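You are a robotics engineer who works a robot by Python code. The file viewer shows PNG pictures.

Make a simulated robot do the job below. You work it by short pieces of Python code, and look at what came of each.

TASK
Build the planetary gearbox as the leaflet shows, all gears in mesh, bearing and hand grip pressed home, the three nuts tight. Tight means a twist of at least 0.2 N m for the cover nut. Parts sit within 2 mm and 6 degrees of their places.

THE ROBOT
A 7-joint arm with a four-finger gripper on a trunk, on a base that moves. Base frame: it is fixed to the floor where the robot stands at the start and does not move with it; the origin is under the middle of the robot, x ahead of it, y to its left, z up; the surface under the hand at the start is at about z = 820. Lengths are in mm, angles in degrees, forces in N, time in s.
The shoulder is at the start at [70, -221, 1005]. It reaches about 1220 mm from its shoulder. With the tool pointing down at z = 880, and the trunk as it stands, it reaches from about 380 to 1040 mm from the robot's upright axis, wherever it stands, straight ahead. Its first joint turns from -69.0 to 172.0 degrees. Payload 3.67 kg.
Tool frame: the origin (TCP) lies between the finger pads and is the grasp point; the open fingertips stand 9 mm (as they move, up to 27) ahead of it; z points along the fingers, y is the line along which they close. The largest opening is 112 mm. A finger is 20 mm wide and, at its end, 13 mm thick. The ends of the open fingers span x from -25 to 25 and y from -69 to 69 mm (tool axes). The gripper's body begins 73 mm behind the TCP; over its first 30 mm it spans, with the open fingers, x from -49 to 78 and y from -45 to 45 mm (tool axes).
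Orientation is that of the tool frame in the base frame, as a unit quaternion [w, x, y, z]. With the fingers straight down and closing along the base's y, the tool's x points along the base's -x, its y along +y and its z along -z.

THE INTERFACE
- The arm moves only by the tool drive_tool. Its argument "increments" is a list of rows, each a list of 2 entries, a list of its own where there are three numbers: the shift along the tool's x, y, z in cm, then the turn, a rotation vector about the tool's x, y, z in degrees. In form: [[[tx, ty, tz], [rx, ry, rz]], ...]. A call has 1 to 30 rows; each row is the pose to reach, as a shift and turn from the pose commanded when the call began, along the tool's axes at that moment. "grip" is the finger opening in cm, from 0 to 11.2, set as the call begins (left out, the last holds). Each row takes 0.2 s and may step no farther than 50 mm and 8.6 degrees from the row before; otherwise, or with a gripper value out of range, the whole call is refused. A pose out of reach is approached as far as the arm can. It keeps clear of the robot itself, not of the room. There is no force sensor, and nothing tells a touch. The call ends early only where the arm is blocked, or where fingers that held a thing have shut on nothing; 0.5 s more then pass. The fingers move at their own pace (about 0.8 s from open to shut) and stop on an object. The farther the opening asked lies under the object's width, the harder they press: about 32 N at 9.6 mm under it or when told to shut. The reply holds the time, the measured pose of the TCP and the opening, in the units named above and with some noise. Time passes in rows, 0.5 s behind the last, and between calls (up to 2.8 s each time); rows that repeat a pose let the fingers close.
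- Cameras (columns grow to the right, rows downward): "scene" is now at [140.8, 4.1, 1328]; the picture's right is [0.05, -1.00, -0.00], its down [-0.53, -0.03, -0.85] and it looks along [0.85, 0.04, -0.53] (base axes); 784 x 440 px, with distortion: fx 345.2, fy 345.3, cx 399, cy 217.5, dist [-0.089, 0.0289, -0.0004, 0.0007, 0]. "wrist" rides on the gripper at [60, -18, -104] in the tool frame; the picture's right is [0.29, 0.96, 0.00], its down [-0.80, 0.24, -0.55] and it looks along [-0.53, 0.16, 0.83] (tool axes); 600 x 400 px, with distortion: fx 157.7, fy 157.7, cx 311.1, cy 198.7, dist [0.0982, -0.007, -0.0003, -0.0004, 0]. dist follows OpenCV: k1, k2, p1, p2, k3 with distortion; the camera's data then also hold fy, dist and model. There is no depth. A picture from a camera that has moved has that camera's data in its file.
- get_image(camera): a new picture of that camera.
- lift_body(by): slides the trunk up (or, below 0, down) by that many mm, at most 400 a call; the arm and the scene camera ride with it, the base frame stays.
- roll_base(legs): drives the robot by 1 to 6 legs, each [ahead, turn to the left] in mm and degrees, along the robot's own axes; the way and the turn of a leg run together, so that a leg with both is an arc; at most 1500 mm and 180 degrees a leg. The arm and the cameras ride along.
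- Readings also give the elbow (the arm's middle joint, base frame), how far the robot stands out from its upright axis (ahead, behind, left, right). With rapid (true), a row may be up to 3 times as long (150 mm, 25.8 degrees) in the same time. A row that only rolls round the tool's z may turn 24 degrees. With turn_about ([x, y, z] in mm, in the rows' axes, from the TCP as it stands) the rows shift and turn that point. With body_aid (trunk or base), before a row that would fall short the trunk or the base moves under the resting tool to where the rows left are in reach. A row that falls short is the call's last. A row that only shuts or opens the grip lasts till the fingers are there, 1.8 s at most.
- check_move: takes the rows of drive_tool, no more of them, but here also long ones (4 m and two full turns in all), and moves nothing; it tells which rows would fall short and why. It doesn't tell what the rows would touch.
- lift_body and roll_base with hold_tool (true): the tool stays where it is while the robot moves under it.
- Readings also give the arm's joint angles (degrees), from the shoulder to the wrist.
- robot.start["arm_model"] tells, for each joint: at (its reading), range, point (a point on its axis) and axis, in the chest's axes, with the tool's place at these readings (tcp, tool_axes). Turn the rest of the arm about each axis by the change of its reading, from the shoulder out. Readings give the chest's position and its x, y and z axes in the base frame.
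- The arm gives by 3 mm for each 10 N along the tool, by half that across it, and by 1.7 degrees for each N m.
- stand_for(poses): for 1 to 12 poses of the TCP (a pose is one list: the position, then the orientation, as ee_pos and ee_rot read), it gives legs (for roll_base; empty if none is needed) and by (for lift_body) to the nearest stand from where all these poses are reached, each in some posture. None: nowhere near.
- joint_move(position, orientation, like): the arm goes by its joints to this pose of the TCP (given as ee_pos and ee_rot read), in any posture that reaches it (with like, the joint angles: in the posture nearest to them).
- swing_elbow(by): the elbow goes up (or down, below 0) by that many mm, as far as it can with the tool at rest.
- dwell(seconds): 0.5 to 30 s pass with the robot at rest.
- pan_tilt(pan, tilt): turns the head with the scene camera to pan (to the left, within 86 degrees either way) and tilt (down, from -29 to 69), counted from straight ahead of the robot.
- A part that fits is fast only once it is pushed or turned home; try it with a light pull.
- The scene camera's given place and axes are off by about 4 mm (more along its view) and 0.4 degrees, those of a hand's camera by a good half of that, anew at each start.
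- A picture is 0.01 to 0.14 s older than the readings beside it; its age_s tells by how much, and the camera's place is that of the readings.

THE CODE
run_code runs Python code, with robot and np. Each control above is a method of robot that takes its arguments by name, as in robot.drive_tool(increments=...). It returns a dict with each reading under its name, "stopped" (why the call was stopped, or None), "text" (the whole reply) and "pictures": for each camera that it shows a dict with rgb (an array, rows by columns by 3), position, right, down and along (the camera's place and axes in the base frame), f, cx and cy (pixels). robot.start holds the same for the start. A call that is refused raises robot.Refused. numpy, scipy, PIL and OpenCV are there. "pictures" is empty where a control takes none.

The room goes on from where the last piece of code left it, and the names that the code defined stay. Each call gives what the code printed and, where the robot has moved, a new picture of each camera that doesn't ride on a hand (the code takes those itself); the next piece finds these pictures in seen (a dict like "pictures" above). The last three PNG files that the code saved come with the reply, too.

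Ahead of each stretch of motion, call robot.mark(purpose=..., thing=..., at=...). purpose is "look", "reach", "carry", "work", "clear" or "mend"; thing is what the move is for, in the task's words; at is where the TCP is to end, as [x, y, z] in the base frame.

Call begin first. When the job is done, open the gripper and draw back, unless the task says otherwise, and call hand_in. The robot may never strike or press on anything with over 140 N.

Request:
begin()

```text
The code runs in /workdir/runs/start0.
t: 0.0
ee_pos: [633.0, -371.9, 1197.1]
ee_rot: [-0.001, 0.0, 1.0, -0.001]
finger_gap: 112.1
joint angles: [169.6, -5.2, -22.2, 97.6, 9.0, -74.8, -23.5]
elbow: [196.5, -187.2, 1511.0]
trunk travel left (down, up): [-453.0, 387.0]
robot x, y, heading: [2.5, 3.5, -0.0]
stands out: [691.0, 280.0, 300.0, 450.0]
chest position: [0.4, -1.2, 1005.7]
chest axes: [[1.0, 0.0, -0.0001], [0.0, 1.0, 0.0003], [0.0001, -0.0003, 1.0]]
head pan, tilt: [2.9, 31.8]
at 0 s; pictures: scene
```

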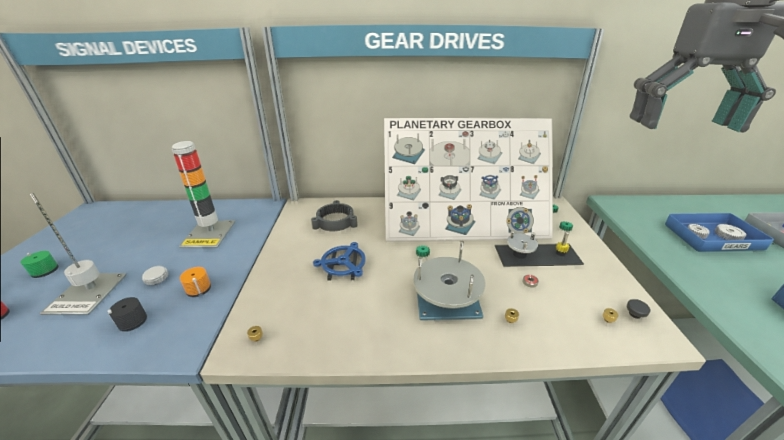

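```python
from PIL import Image
import cv2
print(robot.start.keys())
print(robot.start['text'])
print(robot.start['arm_model'])
r=robot.get_image(camera='scene')
p=r['pictures']['scene']
print({k:v for k,v in p.items() if k!='rgb'})
S0=p
def crop(p,box,s,name):
    im=Image.fromarray(p['rgb'] if isinstance(p,dict) else p).crop(box)
    im=im.resize((im.width*s,im.height*s),Image.LANCZOS); im.save(name)
crop(p,(375,110,565,250),7,'a.png')
crop(p,(230,190,670,360),3,'b.png')
r=robot.get_image(camera='wrist')
w=r['pictures']['wrist']
print({k:v for k,v in w.items() if k!='rgb'})
crop(w,(0,0,600,400),2,'c.png')
```

```text
dict_keys(['stopped', 'text', 't', 'ee_pos', 'ee_rot', 'finger_gap', 'joint angles', 'elbow', 'trunk travel left (down, up)', 'robot x, y, heading', 'stands out', 'chest position', 'chest axes', 'head pan, tilt', 'pictures', 'arm_model'])
t: 0.0
ee_pos: [633.0, -371.9, 1197.1]
ee_rot: [-0.001, 0.0, 1.0, -0.001]
finger_gap: 112.1
joint angles: [169.6, -5.2, -22.2, 97.6, 9.0, -74.8, -23.5]
elbow: [196.5, -187.2, 1511.0]
trunk travel left (down, up): [-453.0, 387.0]
robot x, y, heading: [2.5, 3.5, -0.0]
stands out: [691.0, 280.0, 300.0, 450.0]
chest position: [0.4, -1.2, 1005.7]
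chest axes: [[1.0, 0.0, -0.0001], [0.0, 1.0, 0.0003], [0.0001, -0.0003, 1.0]]
head pan, tilt: [2.9, 31.8]
{'at': [169.6, -5.19, -22.18, 97.57, 8.98, -74.81, -23.49], 'range': [[-66.0, 170.0], [-23.0, 147.0], [-147.0, 147.0], [2.0, 144.0], [-164.0, 164.0], [-115.0, 115.0], [-172.0, 172.0]], 'point': [[69.9, -135.9, 0.1], [69.9, -221.2, 0.2], [97.9, -207.0, 153.0], [196.8, -187.7, 504.6], [343.8, -245.3, 499.4], [632.7, -370.9, 414.1], [632.7, -370.9, 359.1]], 'axis': [[0.0, -1.0, 0.0003], [0.9836, -0.0001, -0.1805], [0.1797, 0.0907, 0.9795], [0.3562, 0.9222, -0.1508], [0.8853, -0.3847, -0.2613], [-0.3985, -0.9172, 0.0002], [0.0005, -0.0004, -1.0]], 'slides': [False, False, False, False, False, False, False], 'tcp': [632.8, -371.0, 192.6], 'tool_axes': [[-1.0, -0.0001, -0.0005], [-0.0001, 1.0, -0.0004], [0.0005, -0.0004, -1.0]]}
{'position': array([ 140.8,    4.1, 1328. ]), 'right': array([ 5.040e-02, -9.987e-01, -3.000e-04]), 'down': array([-0.5264, -0.0263, -0.8499]), 'along': array([ 0.8488,  0.043 , -0.527 ]), 'f': 345.2, 'cx': 399.0, 'cy': 217.5, 'fy': 345.3, 'dist': array([-0.089 ,  0.0289, -0.0004,  0.0007,  0.    ]), 'model': 'radial', 'age_s': 0.035}
{'position': array([ 572.7, -389.9, 1300.8]), 'right': array([-0.2888,  0.9574,  0.0016]), 'down': array([0.7968, 0.2394, 0.5547]), 'along': array([ 0.5306,  0.1615, -0.832 ]), 'f': 157.7, 'cx': 311.1, 'cy': 198.7, 'fy': 157.7, 'dist': array([ 0.0982, -0.007 , -0.0003, -0.0004,  0.    ]), 'model': 'radial', 'age_s': 0.029}
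at 0 s; pictures: a.png, b.png, c.png
```

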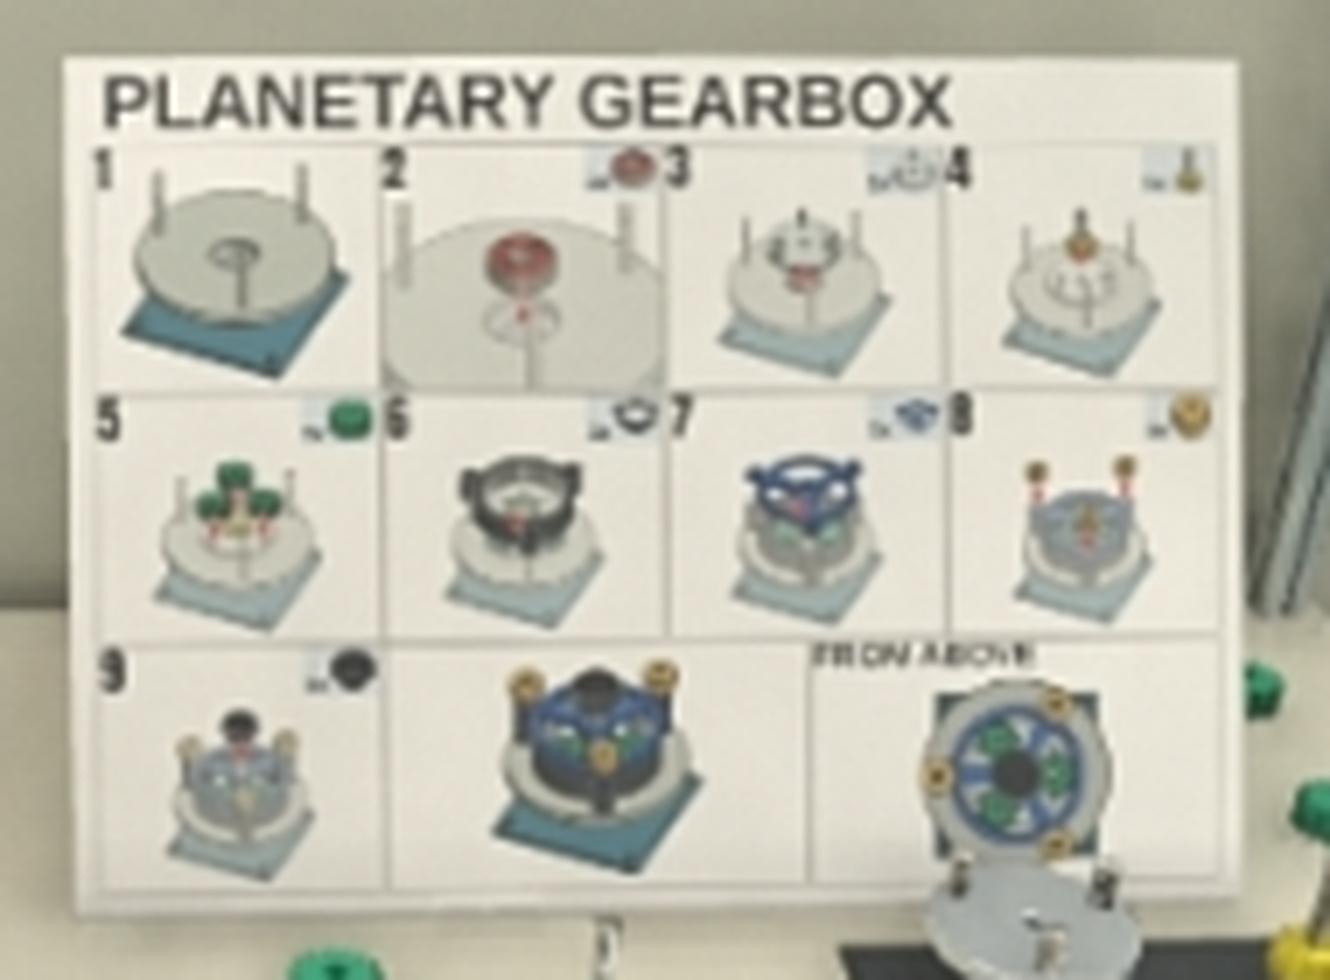

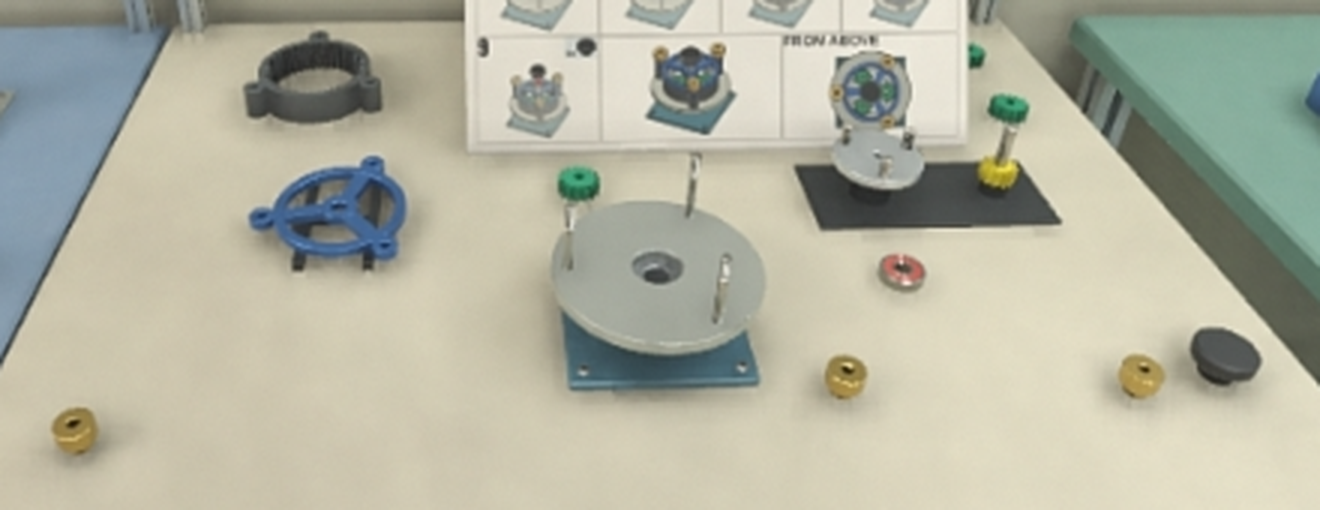

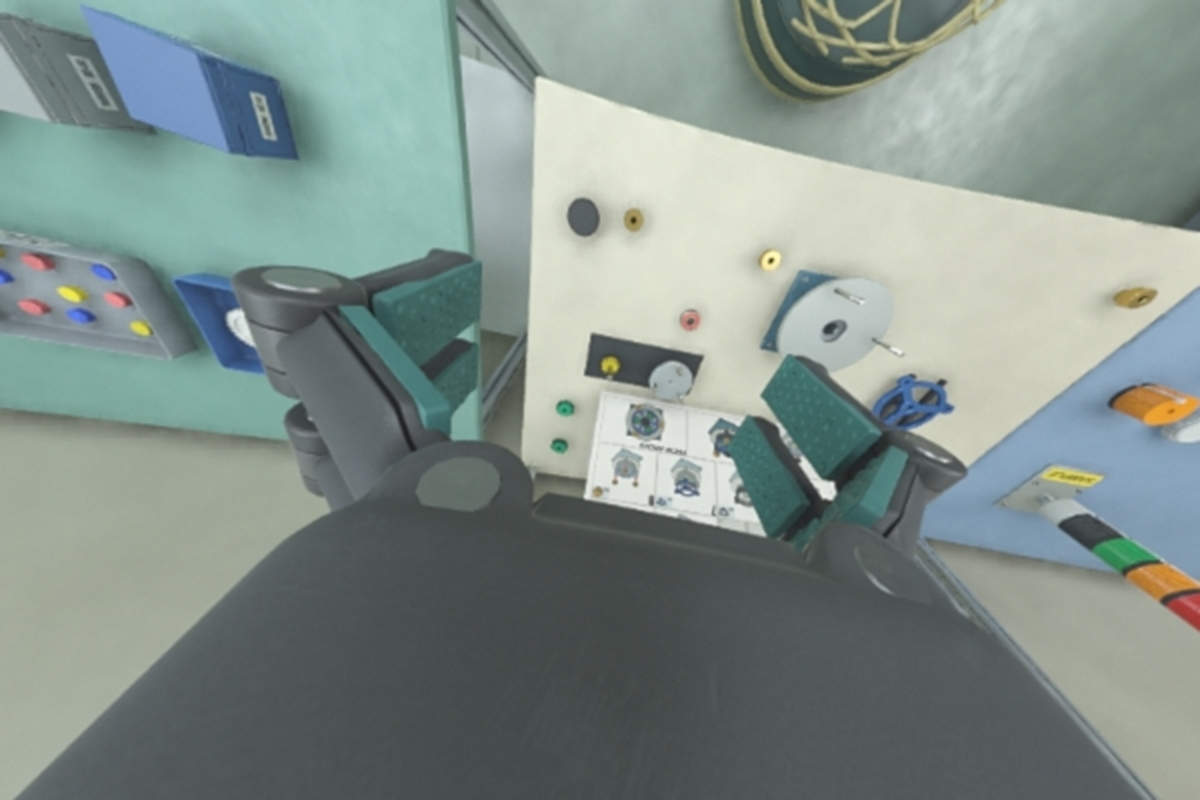

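```python
from scipy.spatial.transform import Rotation as Rot
from scipy.optimize import least_squares
def grab(cam,n=8):
    acc=None; ps=[]
    for i in range(n):
        r=robot.get_image(camera=cam); p=r['pictures'][cam]; ps.append(p)
        acc=p['rgb'].astype(float) if acc is None else acc+p['rgb']
    q=dict(p); q['rgbf']=acc/n; q['rgb']=np.clip(acc/n+.5,0,255).astype(np.uint8)
    for k in ['position','right','down','along']:
        q[k]=np.mean([a[k] for a in ps],0)
    q['r']={k:v for k,v in r.items() if k!='pictures'}
    return q
def KM(p): return np.array([[p['f'],0,p['cx']],[0,p['fy'],p['cy']],[0,0,1.]])
def RM(p):
    R=np.array([p['right'],p['down'],p['along']]).T
    u,s,vt=np.linalg.svd(R); return u@vt
def ray(p,uv):
    uv=np.array(uv,float).reshape(-1,1,2)
    n=cv2.undistortPointsIter(uv,KM(p),np.array(p['dist']),None,None,(3,100,1e-9)).reshape(-1,2)
    d=np.c_[n,np.ones(len(n))]@RM(p).T
    return d/np.linalg.norm(d,axis=1)[:,None]
def onz(p,uv,z):
    d=ray(p,uv); t=(z-p['position'][2])/d[:,2]
    o=p['position']+d*t[:,None]
    return o[0] if np.ndim(uv)==1 else o
def proj(p,X):
    X=np.array(X,float); c=(X.reshape(-1,3)-p['position'])@RM(p)
    x=c[:,0]/c[:,2]; y=c[:,1]/c[:,2]; k1,k2,p1,p2,k3=p['dist']; r2=x*x+y*y
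    g=1+k1*r2+k2*r2**2+k3*r2**3
    u=x*g+2*p1*x*y+p2*(r2+2*x*x); v=y*g+p1*(r2+2*y*y)+2*p2*x*y
    o=np.c_[u*p['f']+p['cx'],v*p['fy']+p['cy']]
    return o[0] if X.ndim==1 else o
def tri(obs):
    A=np.zeros((3,3));b=np.zeros(3)
    for p,uv in obs:
        d=ray(p,uv)[0];M=np.eye(3)-np.outer(d,d);A+=M;b+=M@p['position']
    X=np.linalg.solve(A,b)
    return X,[np.round(proj(p,X)-uv,2) for p,uv in obs]
from PIL import ImageDraw
def zoom(p,box,s,name,pts=None,grid=10,lines=None,gamma=1):
    a=p['rgbf'] if 'rgbf' in p else p['rgb'].astype(float)
    x0,y0,x1,y1=box
    a=cv2.resize(a[y0:y1,x0:x1].astype(np.float32),None,fx=s,fy=s,interpolation=cv2.INTER_CUBIC)
    a=255*(np.clip(a,0,255)/255)**gamma
    im=Image.fromarray(a.astype(np.uint8)); d=ImageDraw.Draw(im)
    f=lambda u,v:((u-x0+.5)*s-.5,(v-y0+.5)*s-.5)
    if grid:
        for u in range((x0+grid-1)//grid*grid,x1,grid):
            X=f(u,0)[0]; d.line([X,0,X,7],fill=(255,0,0)); d.text((X+2,6),str(u),fill=(255,0,0))
        for v in range((y0+grid-1)//grid*grid,y1,grid):
            Y=f(0,v)[1]; d.line([0,Y,7,Y],fill=(255,0,0)); d.text((9,Y-5),str(v),fill=(255,0,0))
    if pts is not None:
        for u,v in np.array(pts).reshape(-1,2):
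            X,Y=f(u,v); d.ellipse([X-1,Y-1,X+1,Y+1],fill=(255,0,255))
    if lines is not None:
        for L in lines:
            d.line([f(u,v) for u,v in L],fill=(255,0,255))
    if name: im.save(name)
    return im
S0=grab('scene',24); W0=grab('wrist',24)
print(S0['r'])
zoom(S0,(384,125,474,205),12,'a.png'); zoom(S0,(465,125,555,205),12,'b.png'); zoom(S0,(384,195,555,245),8,'c.png')
```

```text
{'stopped': None, 'text': 'taken', 'taken': ''}
at 0 s; pictures: a.png, b.png, c.png
```

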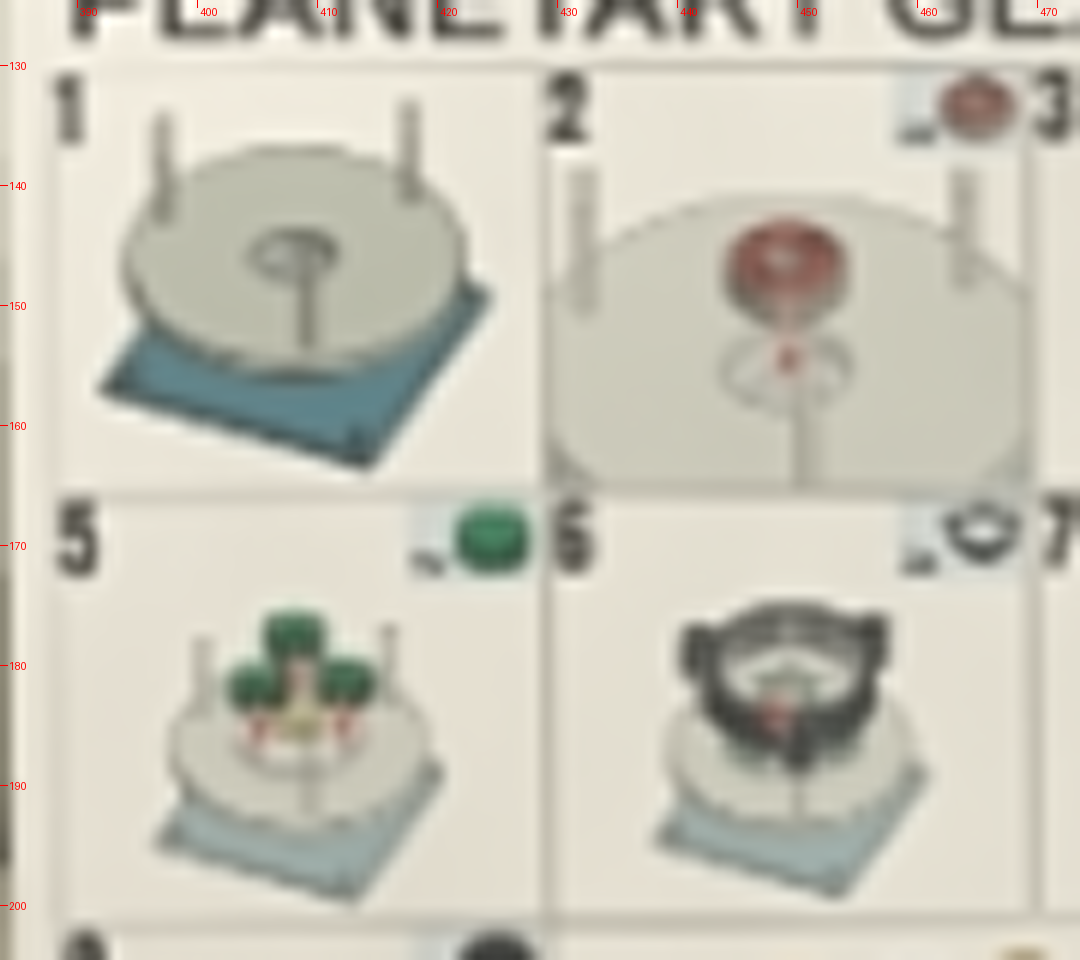

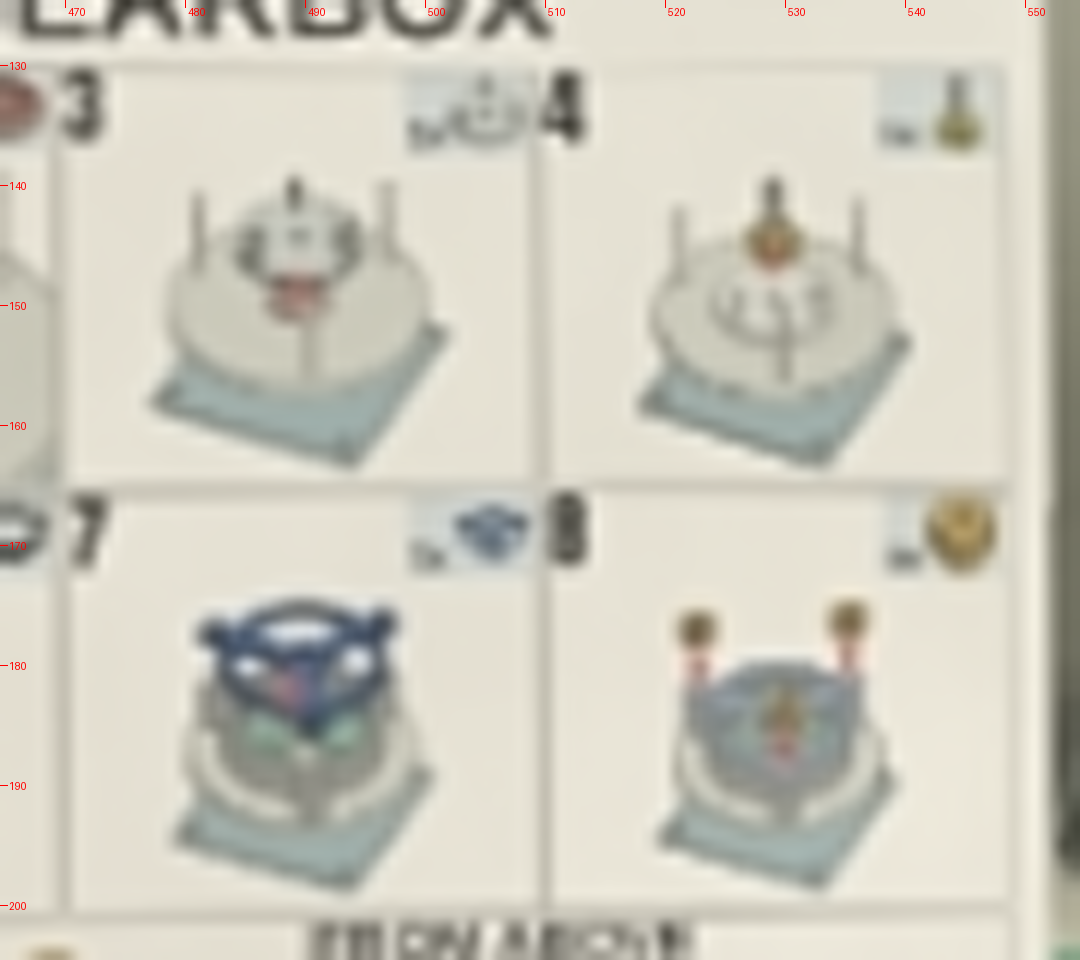

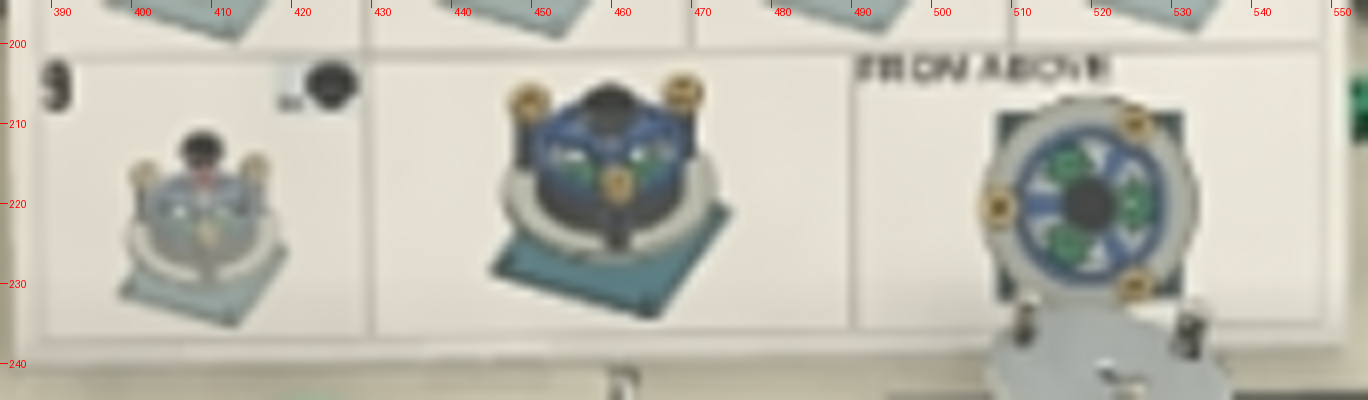

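```python
zoom(S0,(405,232,530,330),10,'a.png'); zoom(S0,(490,195,600,295),10,'b.png'); zoom(S0,(300,192,380,288),10,'c.png')
```

```text
at 0 s; pictures: a.png, b.png, c.png
```

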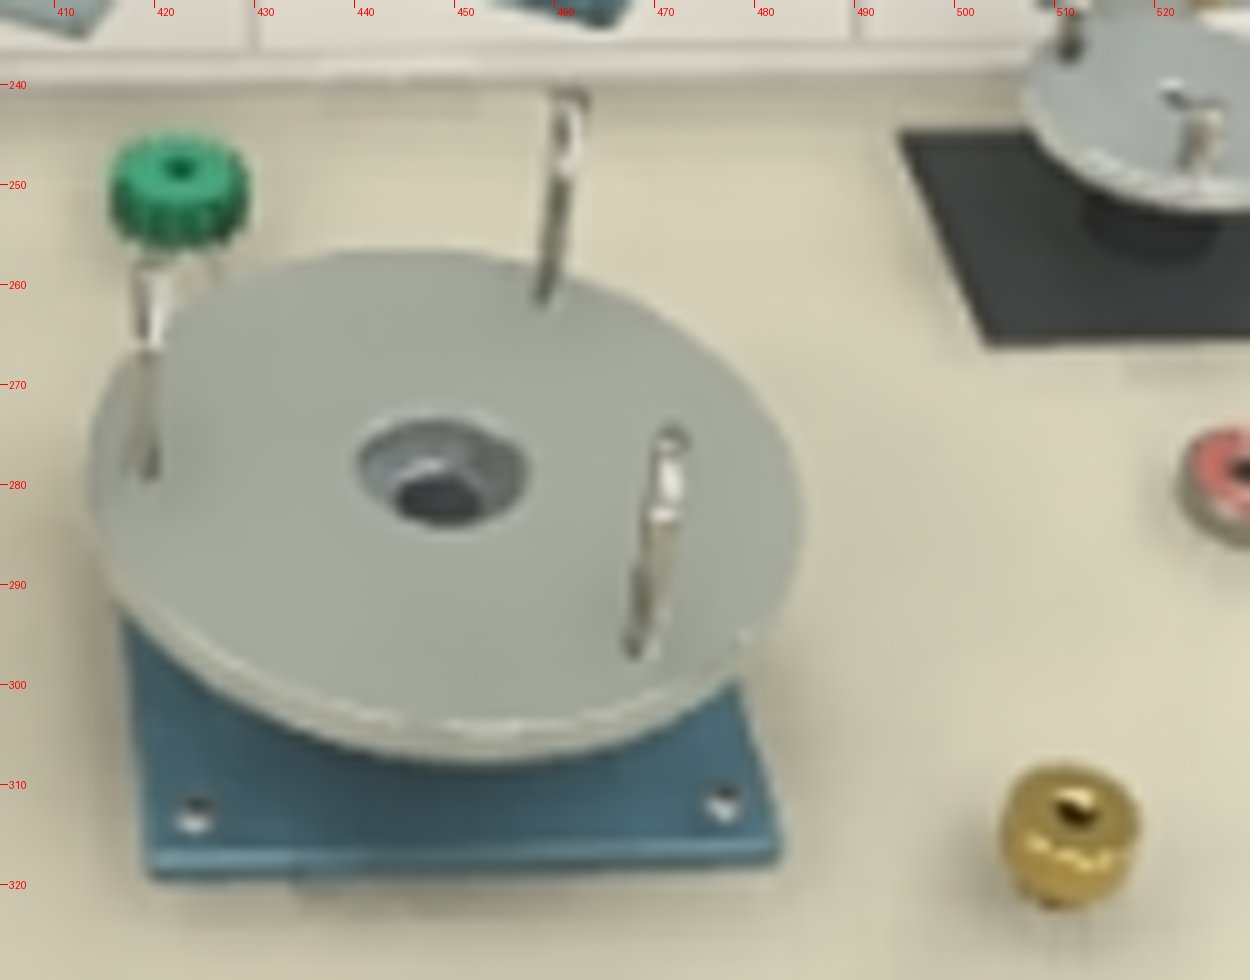

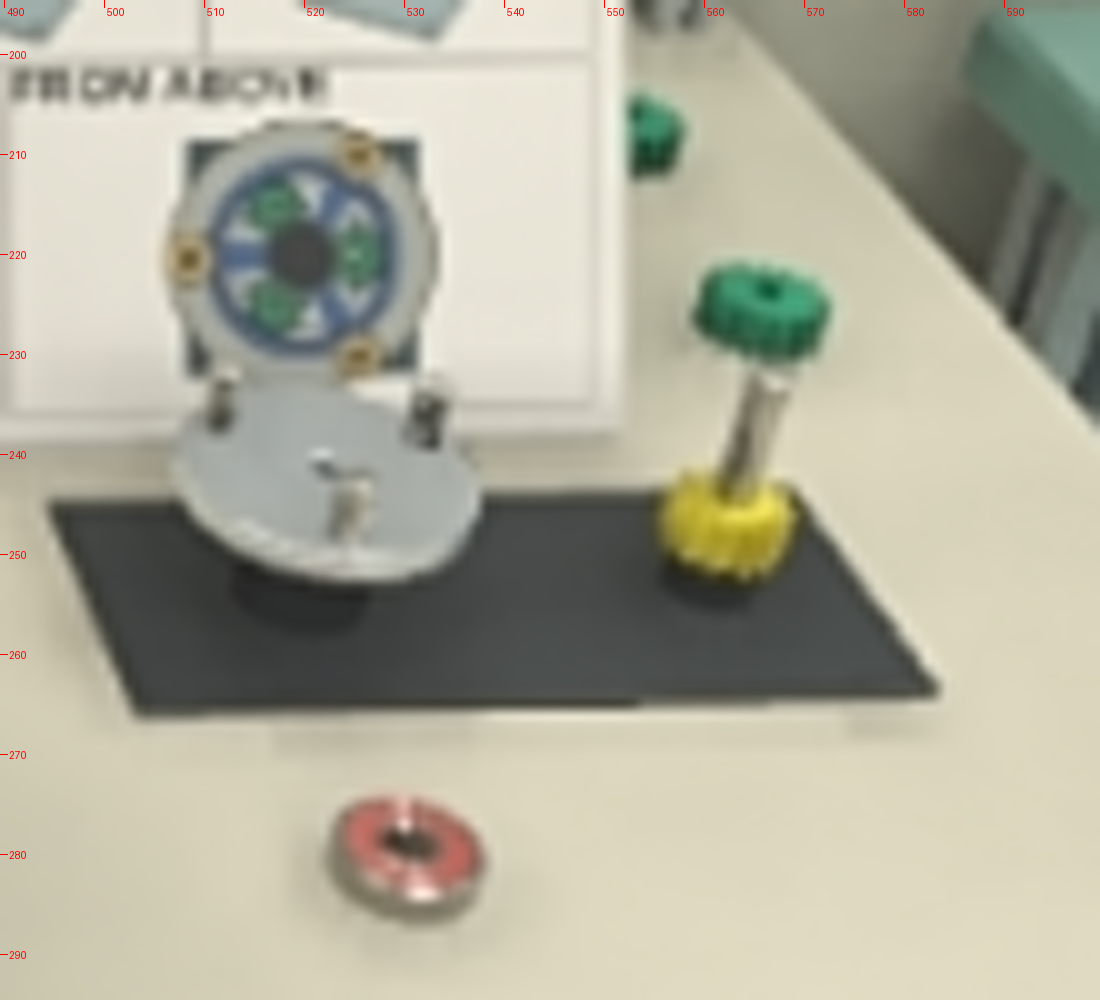

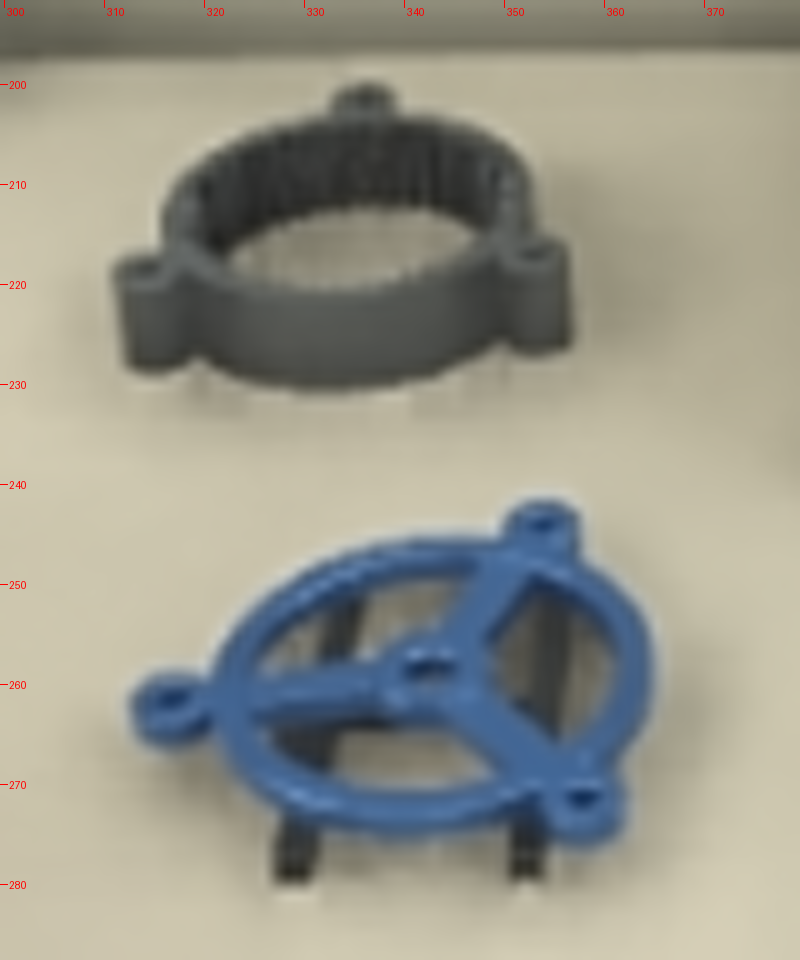

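```python
zoom(W0,(265,90,400,240),8,'a.png'); zoom(W0,(370,115,490,225),9,'b.png'); 
a=zoom(S0,(595,290,660,330),12,None); b=zoom(S0,(235,315,275,355),12,None)
im=Image.new('RGB',(a.width+b.width,a.height)); im.paste(a,(0,0)); im.paste(b,(a.width,0)); im.save('c.png')
```

```text
at 0 s; pictures: a.png, b.png, c.png
```

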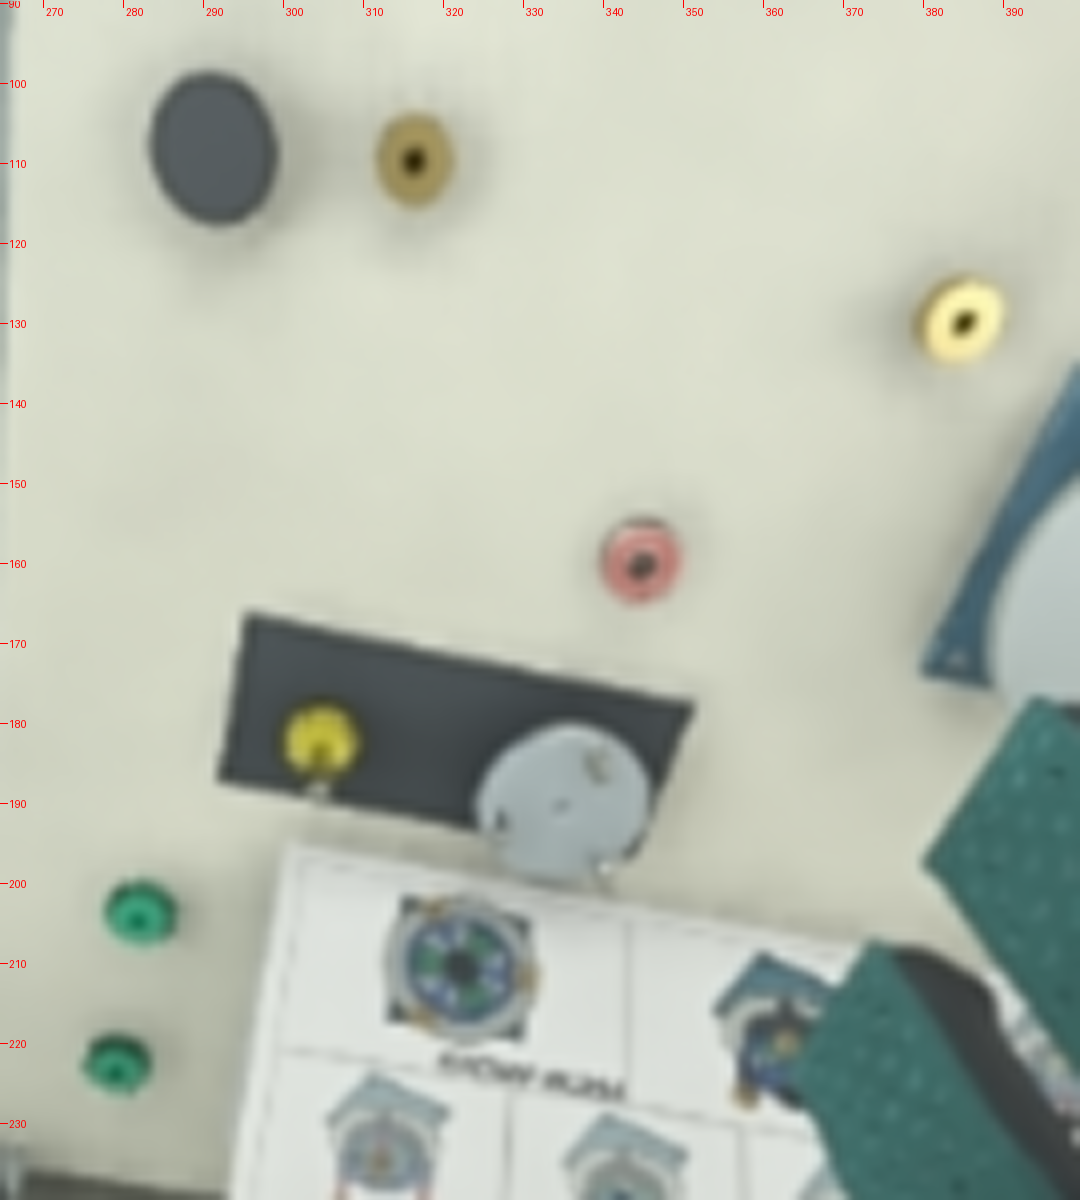

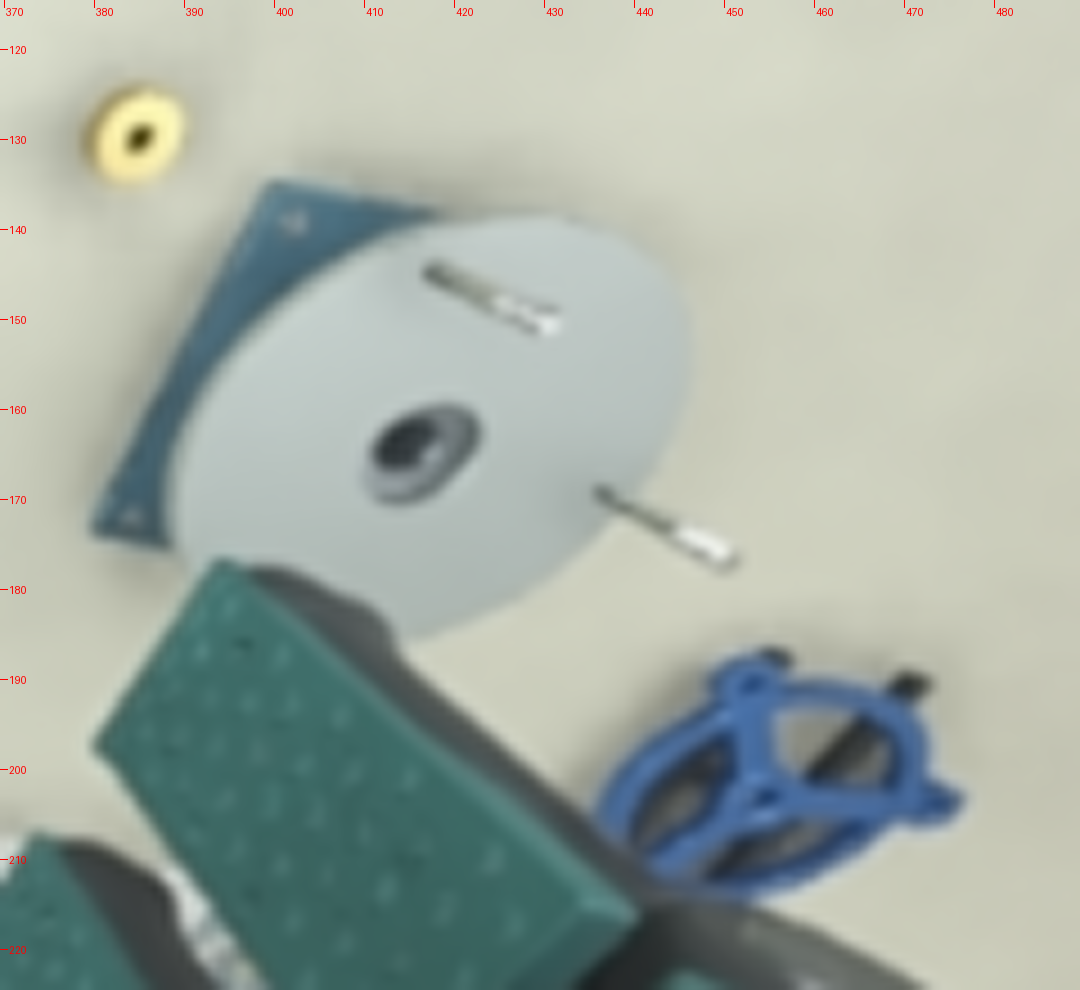

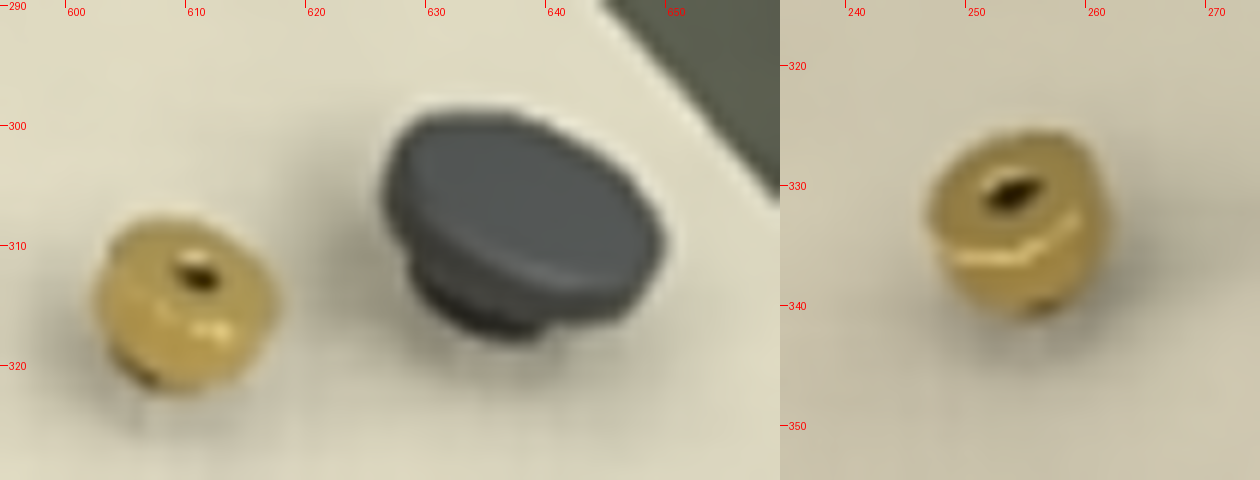

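```python
def px(box,s,X,Y): return (box[0]+(X+.5)/s-.5, box[1]+(Y+.5)/s-.5)
A=(405,232);B=(490,195);C=(300,192);WA=(265,90);WB=(370,115)
M0={
'bearing':(px(B,10,409,843),px(WA,8,642,565)),
'nut1':(px(A,10,1075,808),px(WA,8,964,322)),
'nut2':(px((595,290),12,197,272),px(WA,8,414,161)),
'knob':(px((595,290),12,531,196),px(WA,8,214,149)),
'carrier':(px(B,10,325,464),px(WA,8,561,805)),
'suntop':(px(B,10,772,377),px(WA,8,318,792)),
'pl1':(px(B,10,769,289),px(WA,8,138,921)),
'mat_nl':(px(B,10,137,715),px(WA,8,696,703)),
'mat_nr':(px(B,10,940,693),px(WA,8,246,611)),
'mat_fr':(px(B,10,792,485),px(WA,8,217,781)),
'leaf_br':(px(B,10,622,428),px(WA,8,285,843)),
'seat':(px(A,10,442,471),px(WB,9,422,454)),
'studN_bot':(px(A,10,640,652),px(WB,9,432,272)),
'studN_top':(px(A,10,672,437),px(WB,9,553,323)),
'studL_bot':(px(A,10,147,474),px(WB,9,600,494)),
'studL_top':(px(A,10,150,264),px(WB,9,733,562)),
'plate_nr':(px(A,10,782,845),px(WB,9,270,180)),
'cover_c':(px(C,10,428,663),px(WB,9,765,797)),
'cover_n':(px(C,10,582,795),px(WB,9,755,683)),
'cover_l':(px(C,10,172,697),px(WB,9,940,802)),
}
for k,(a,b) in M0.items():
    X,e=tri([(S0,a),(W0,b)]); print(k,X.round(1),e)
print('nut3',onz(S0,px((235,315),12,1013-780,192),838))
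print('pl3',onz(S0,px(A,10,180,168),832))
print('pl2',onz(W0,px(WA,8,116,1071),832))
for q in [(142,268),(535,250),(365,97)]: print('ring',onz(S0,px(C,10,*q),848))
print('cov',onz(S0,px(C,10,542,522),845))
for q in [(385,118),(552,118),(386,240),(552,238)]: print(q,ray(S0,q),onz(S0,q,820))
for q in [(201,375),(706,364),(286,198),(556,197)]: print('table',onz(S0,q,820))
```

```text
bearing [ 703.2 -245.4  836.5] [array([-1.22, -1.22]), array([-0.48, -1.08])]
nut1 [ 597.9 -181.4  845.3] [array([-1.32, -1.32]), array([-0.46, -1.22])]
nut2 [ 603.1 -369.   845.6] [array([-2.57, -1.54]), array([-0.97, -2.12])]
knob [ 617.4 -428.7  848.9] [array([-2.99, -1.5 ]), array([-1.29, -2.4 ])]
carrier [ 794.1 -245.1  869.1] [array([-0.46, -0.55]), array([-0.21, -0.47])]
suntop [ 800.1 -343.3  893.9] [array([-1.22, -1.19]), array([-0.55, -1.14])]
pl1 [ 913.2 -395.8  846.6] [array([-0.97, -1.  ]), array([-0.44, -0.9 ])]
mat_nl [ 752.4 -198.5  829.5] [array([-0.99, -1.18]), array([-0.43, -0.95])]
mat_nr [ 764.5 -384.8  831.9] [array([-1.72, -1.34]), array([-0.74, -1.37])]
mat_fr [ 840.8 -378.2  834.9] [array([-1.15, -1.06]), array([-0.51, -0.98])]
leaf_br [ 862.2 -342.8  835.8] [array([-0.91, -0.95]), array([-0.4 , -0.84])]
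seat [653.  -65.5 875.2] [array([-0.8 , -1.14]), array([-0.43, -0.88])]
studN_bot [606.4 -98.2 874.5] [array([-1.15, -1.44]), array([-0.52, -1.19])]
studN_top [605.5 -98.2 927. ] [array([-1.01, -1.34]), array([-0.55, -1.15])]
studL_bot [650.4  -8.  874.8] [array([-0.81, -1.29]), array([-0.52, -0.95])]
studL_top [649.1  -7.5 926.8] [array([-0.52, -0.88]), array([-0.42, -0.68])]
plate_nr [ 600.  -129.8  830.2] [array([-0.85, -0.96]), array([-0.32, -0.8 ])]
cover_c [744.1 162.6 842.6] [array([-0.02, -0.05]), array([-0.02, -0.03])]
cover_n [703.9 122.2 841.7] [array([-0.32, -0.62]), array([-0.28, -0.42])]
cover_l [728.9 217.7 843. ] [array([-0.1 , -0.21]), array([-0.11, -0.15])]
nut3 [533.06171272 284.42756603 838.        ]
pl3 [803.01705907 -18.5662106  832.        ]
pl2 [1020.93054125 -386.38842467  832.        ]
ring [898.3159689  268.15296783 848.        ]
ring [912.54131251 165.3622519  848.        ]
ring [993.06143211 227.91583694 848.        ]
cov [795.46526889 144.67759006 845.        ]
(385, 118) [[ 0.95912319  0.08779686 -0.26902493]] [1951.91316111  169.8868899   820.        ]
(552, 118) [[ 0.90318145 -0.35359718 -0.24337689]] [2026.00845814 -733.96253963  820.        ]
(386, 240) [[ 0.81025896  0.07869586 -0.58076448]] [849.54092121  72.93599251 820.        ]
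(552, 238) [[ 0.7643886  -0.37194007 -0.52665989]] [ 878.10583242 -354.66199985  820.        ]
table [449.95108603 347.2673863  820.        ]
table [ 507.37857972 -505.53142712  820.        ]
table [1056.12594019  402.07244809  820.        ]
table [1105.64899998 -441.57361511  820.        ]
at 0 s; pictures: none, as the robot has not moved
```

```python
import time
t0=time.time()
ps=[robot.get_image(camera='wrist')['pictures']['wrist'] for i in range(8)]
print(time.time()-t0)
for p in ps: print(p['position'],p['right'],p['along'],p['age_s'])
print(np.std([p['rgb'].astype(float) for p in ps],0).mean())
print([m for m in dir(robot) if not m.startswith('_')])
zoom(S0,(620,0,784,145),7,'a.png'); zoom(W0,(105,110,275,270),7,'b.png'); zoom(W0,(350,165,500,320),7,'c.png')
```

```text
4.6451733112335205
[ 572.7 -389.9 1300.8] [-0.2888  0.9574  0.0016] [ 0.5306  0.1615 -0.832 ] 0.029
[ 572.7 -389.9 1300.8] [-0.2888  0.9574  0.0016] [ 0.5306  0.1615 -0.832 ] 0.029
[ 572.7 -389.9 1300.8] [-0.2888  0.9574  0.0016] [ 0.5306  0.1615 -0.832 ] 0.029
[ 572.7 -389.9 1300.8] [-0.2888  0.9574  0.0016] [ 0.5306  0.1615 -0.832 ] 0.029
[ 572.7 -389.9 1300.8] [-0.2888  0.9574  0.0016] [ 0.5306  0.1615 -0.832 ] 0.029
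[ 572.7 -389.9 1300.8] [-0.2888  0.9574  0.0016] [ 0.5306  0.1615 -0.832 ] 0.029
[ 572.7 -389.9 1300.8] [-0.2888  0.9574  0.0016] [ 0.5306  0.1615 -0.832 ] 0.029
[ 572.7 -389.9 1300.8] [-0.2888  0.9574  0.0016] [ 0.5306  0.1615 -0.832 ] 0.029
2.9024281196744335
['Refused', 'start']
at 0 s; pictures: a.png, b.png, c.png
```

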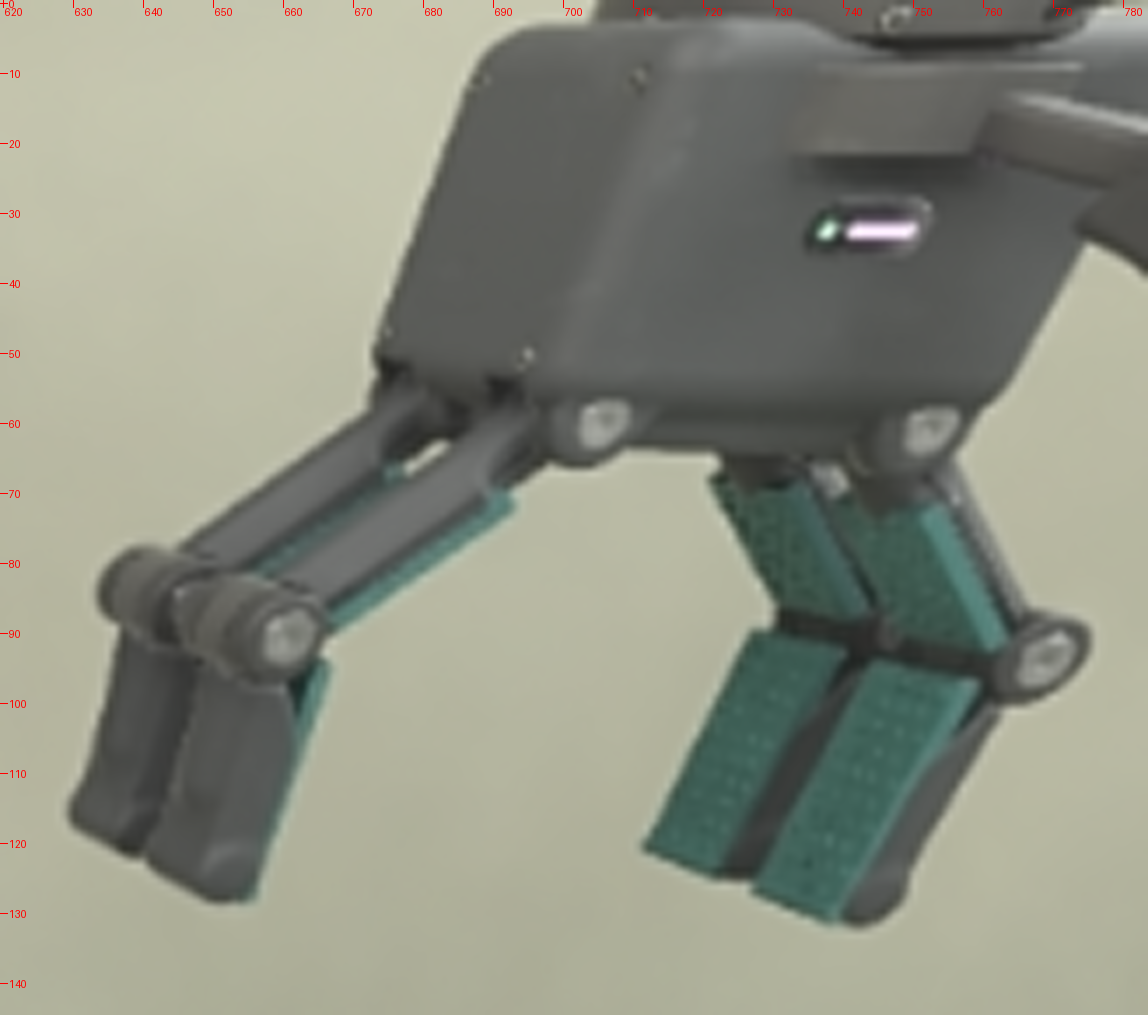

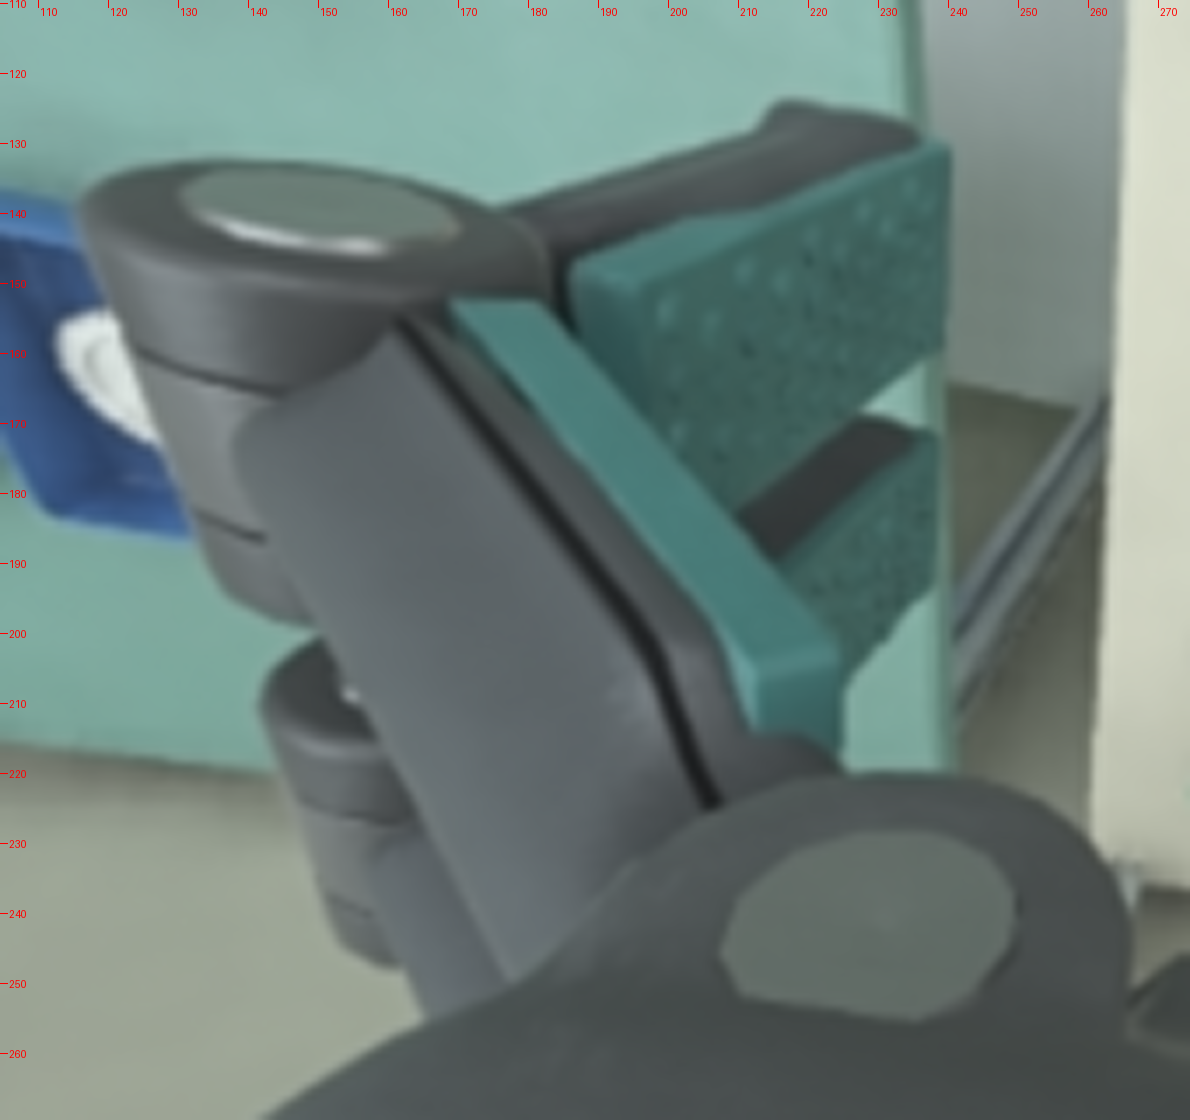

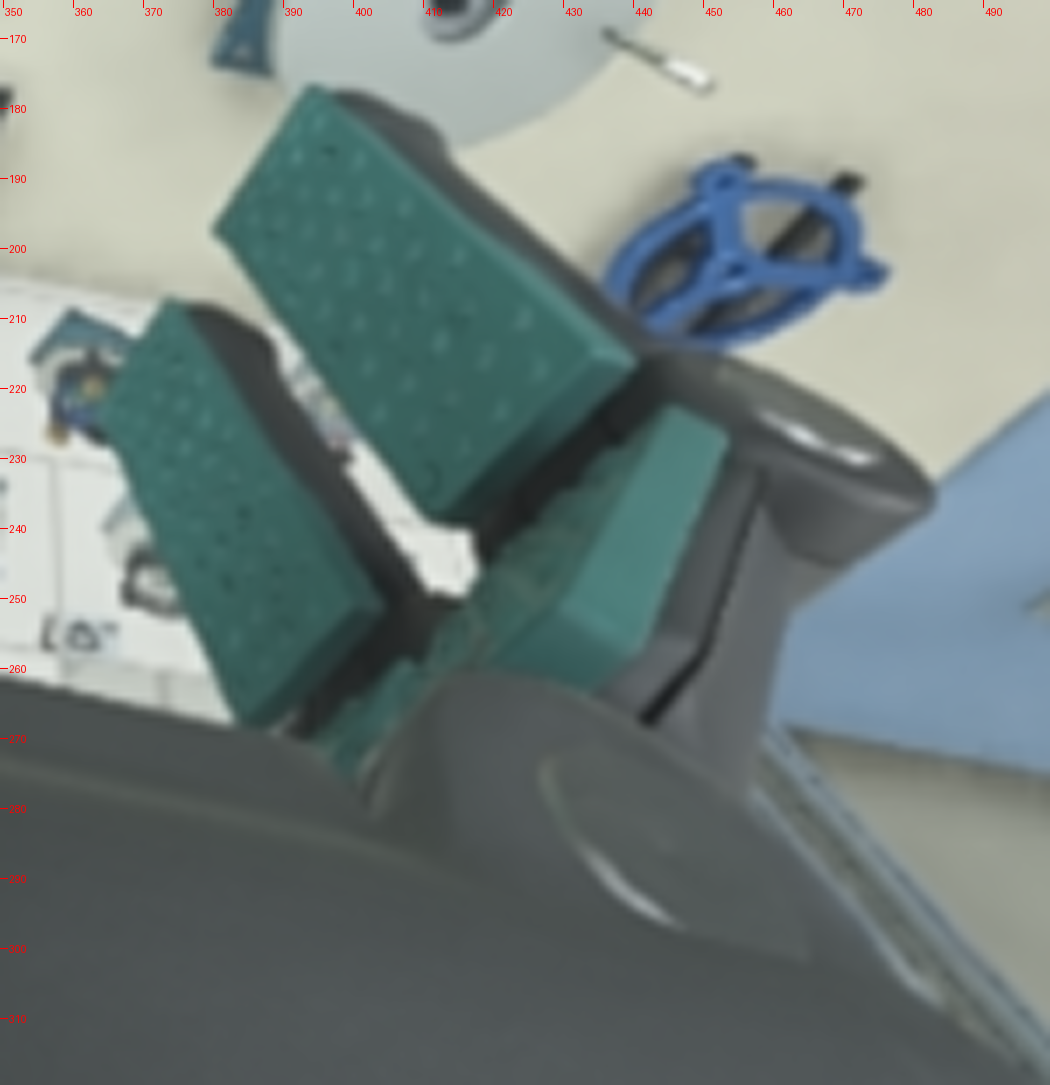

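```python
def q2R(q): return Rot.from_quat([q[1],q[2],q[3],q[0]]).as_matrix()
def R2q(R):
    q=Rot.from_matrix(R).as_quat(); return [q[3],q[0],q[1],q[2]]
st=robot.start
Rt=q2R(st['ee_rot']); Pt=np.array(st['ee_pos'])
print(st['ee_pos'],st['ee_rot'])
print(Rt.T@(W0['position']-Pt)); print(Rt.T@RM(W0))
RD=np.diag([-1.,1,-1])
print(RD.T@(W0['position']-Pt)); print(RD.T@RM(W0))
def mkcam(p,pos,R):
    q=dict(p); q['position']=np.array(pos); q['right'],q['down'],q['along']=R.T; return q
WT=mkcam(W0,RD.T@(W0['position']-Pt),RD.T@RM(W0))
padobs=[((25,-56),(240.2,130.2)),((5,-56),(239,159.8)),((-5,-56),(238.5,171.5)),((-25,-56),(238,193.5)),((25,56),(394,176.3)),((5,56),(379.5,197.5)),((-5,56),(373.5,206.7)),((-25,56),(362.8,223))]
for (x,y),uv in padobs:
    print(x,y,onz(WT,uv,9).round(1),proj(WT,[x,y,9]).round(1),uv)
for (x,y),uv in [((25,-56),(738,131.5)),((5,-56),(726.5,126.5)),((-5,-56),(721.5,125)),((-25,-56),(711,120.5)),((25,56),(656,128))]:
    print(x,y,proj(S0,Pt+RD@[x,y,9]).round(1),uv)
```

```text
[633.0, -371.9, 1197.1] [-0.001, 0.0, 1.0, -0.001]
[  60.50724299  -18.20724299 -103.54298551]
[[ 0.28880434 -0.79574393 -0.53233791]
 [ 0.95738355  0.23831921  0.16315851]
 [-0.00296605 -0.55677245  0.83065977]]
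[  60.3  -18.  -103.7]
[[ 0.28879975 -0.7968554  -0.5306752 ]
 [ 0.95738814  0.23943068  0.16149581]
 [-0.00162888 -0.5547021   0.83204743]]
25 -56 [ 26.3 -55.5   9. ] [239.3 132. ] (240.2, 130.2)
5 -56 [  5.7 -55.7   9. ] [238.5 160.6] (239, 159.8)
-5 -56 [ -3.7 -55.7   9. ] [238.  172.9] (238.5, 171.5)
-25 -56 [-24.  -55.2   9. ] [236.9 194.3] (238, 193.5)
25 56 [26.5 58.8  9. ] [389.6 177.1] (394, 176.3)
5 56 [ 6.1 58.6  9. ] [375.9 197.8] (379.5, 197.5)
-5 56 [-3.9 58.7  9. ] [370.1 206.9] (373.5, 206.7)
-25 56 [-23.9  58.7   9. ] [359.7 223.2] (362.8, 223)
25 -56 [725.9 134.3] (738, 131.5)
5 -56 [715.3 129.9] (726.5, 126.5)
-5 -56 [710.3 127.8] (721.5, 125)
-25 -56 [700.8 123.8] (711, 120.5)
25 56 [647.4 131.6] (656, 128)
at 0 s; pictures: none, as the robot has not moved
```

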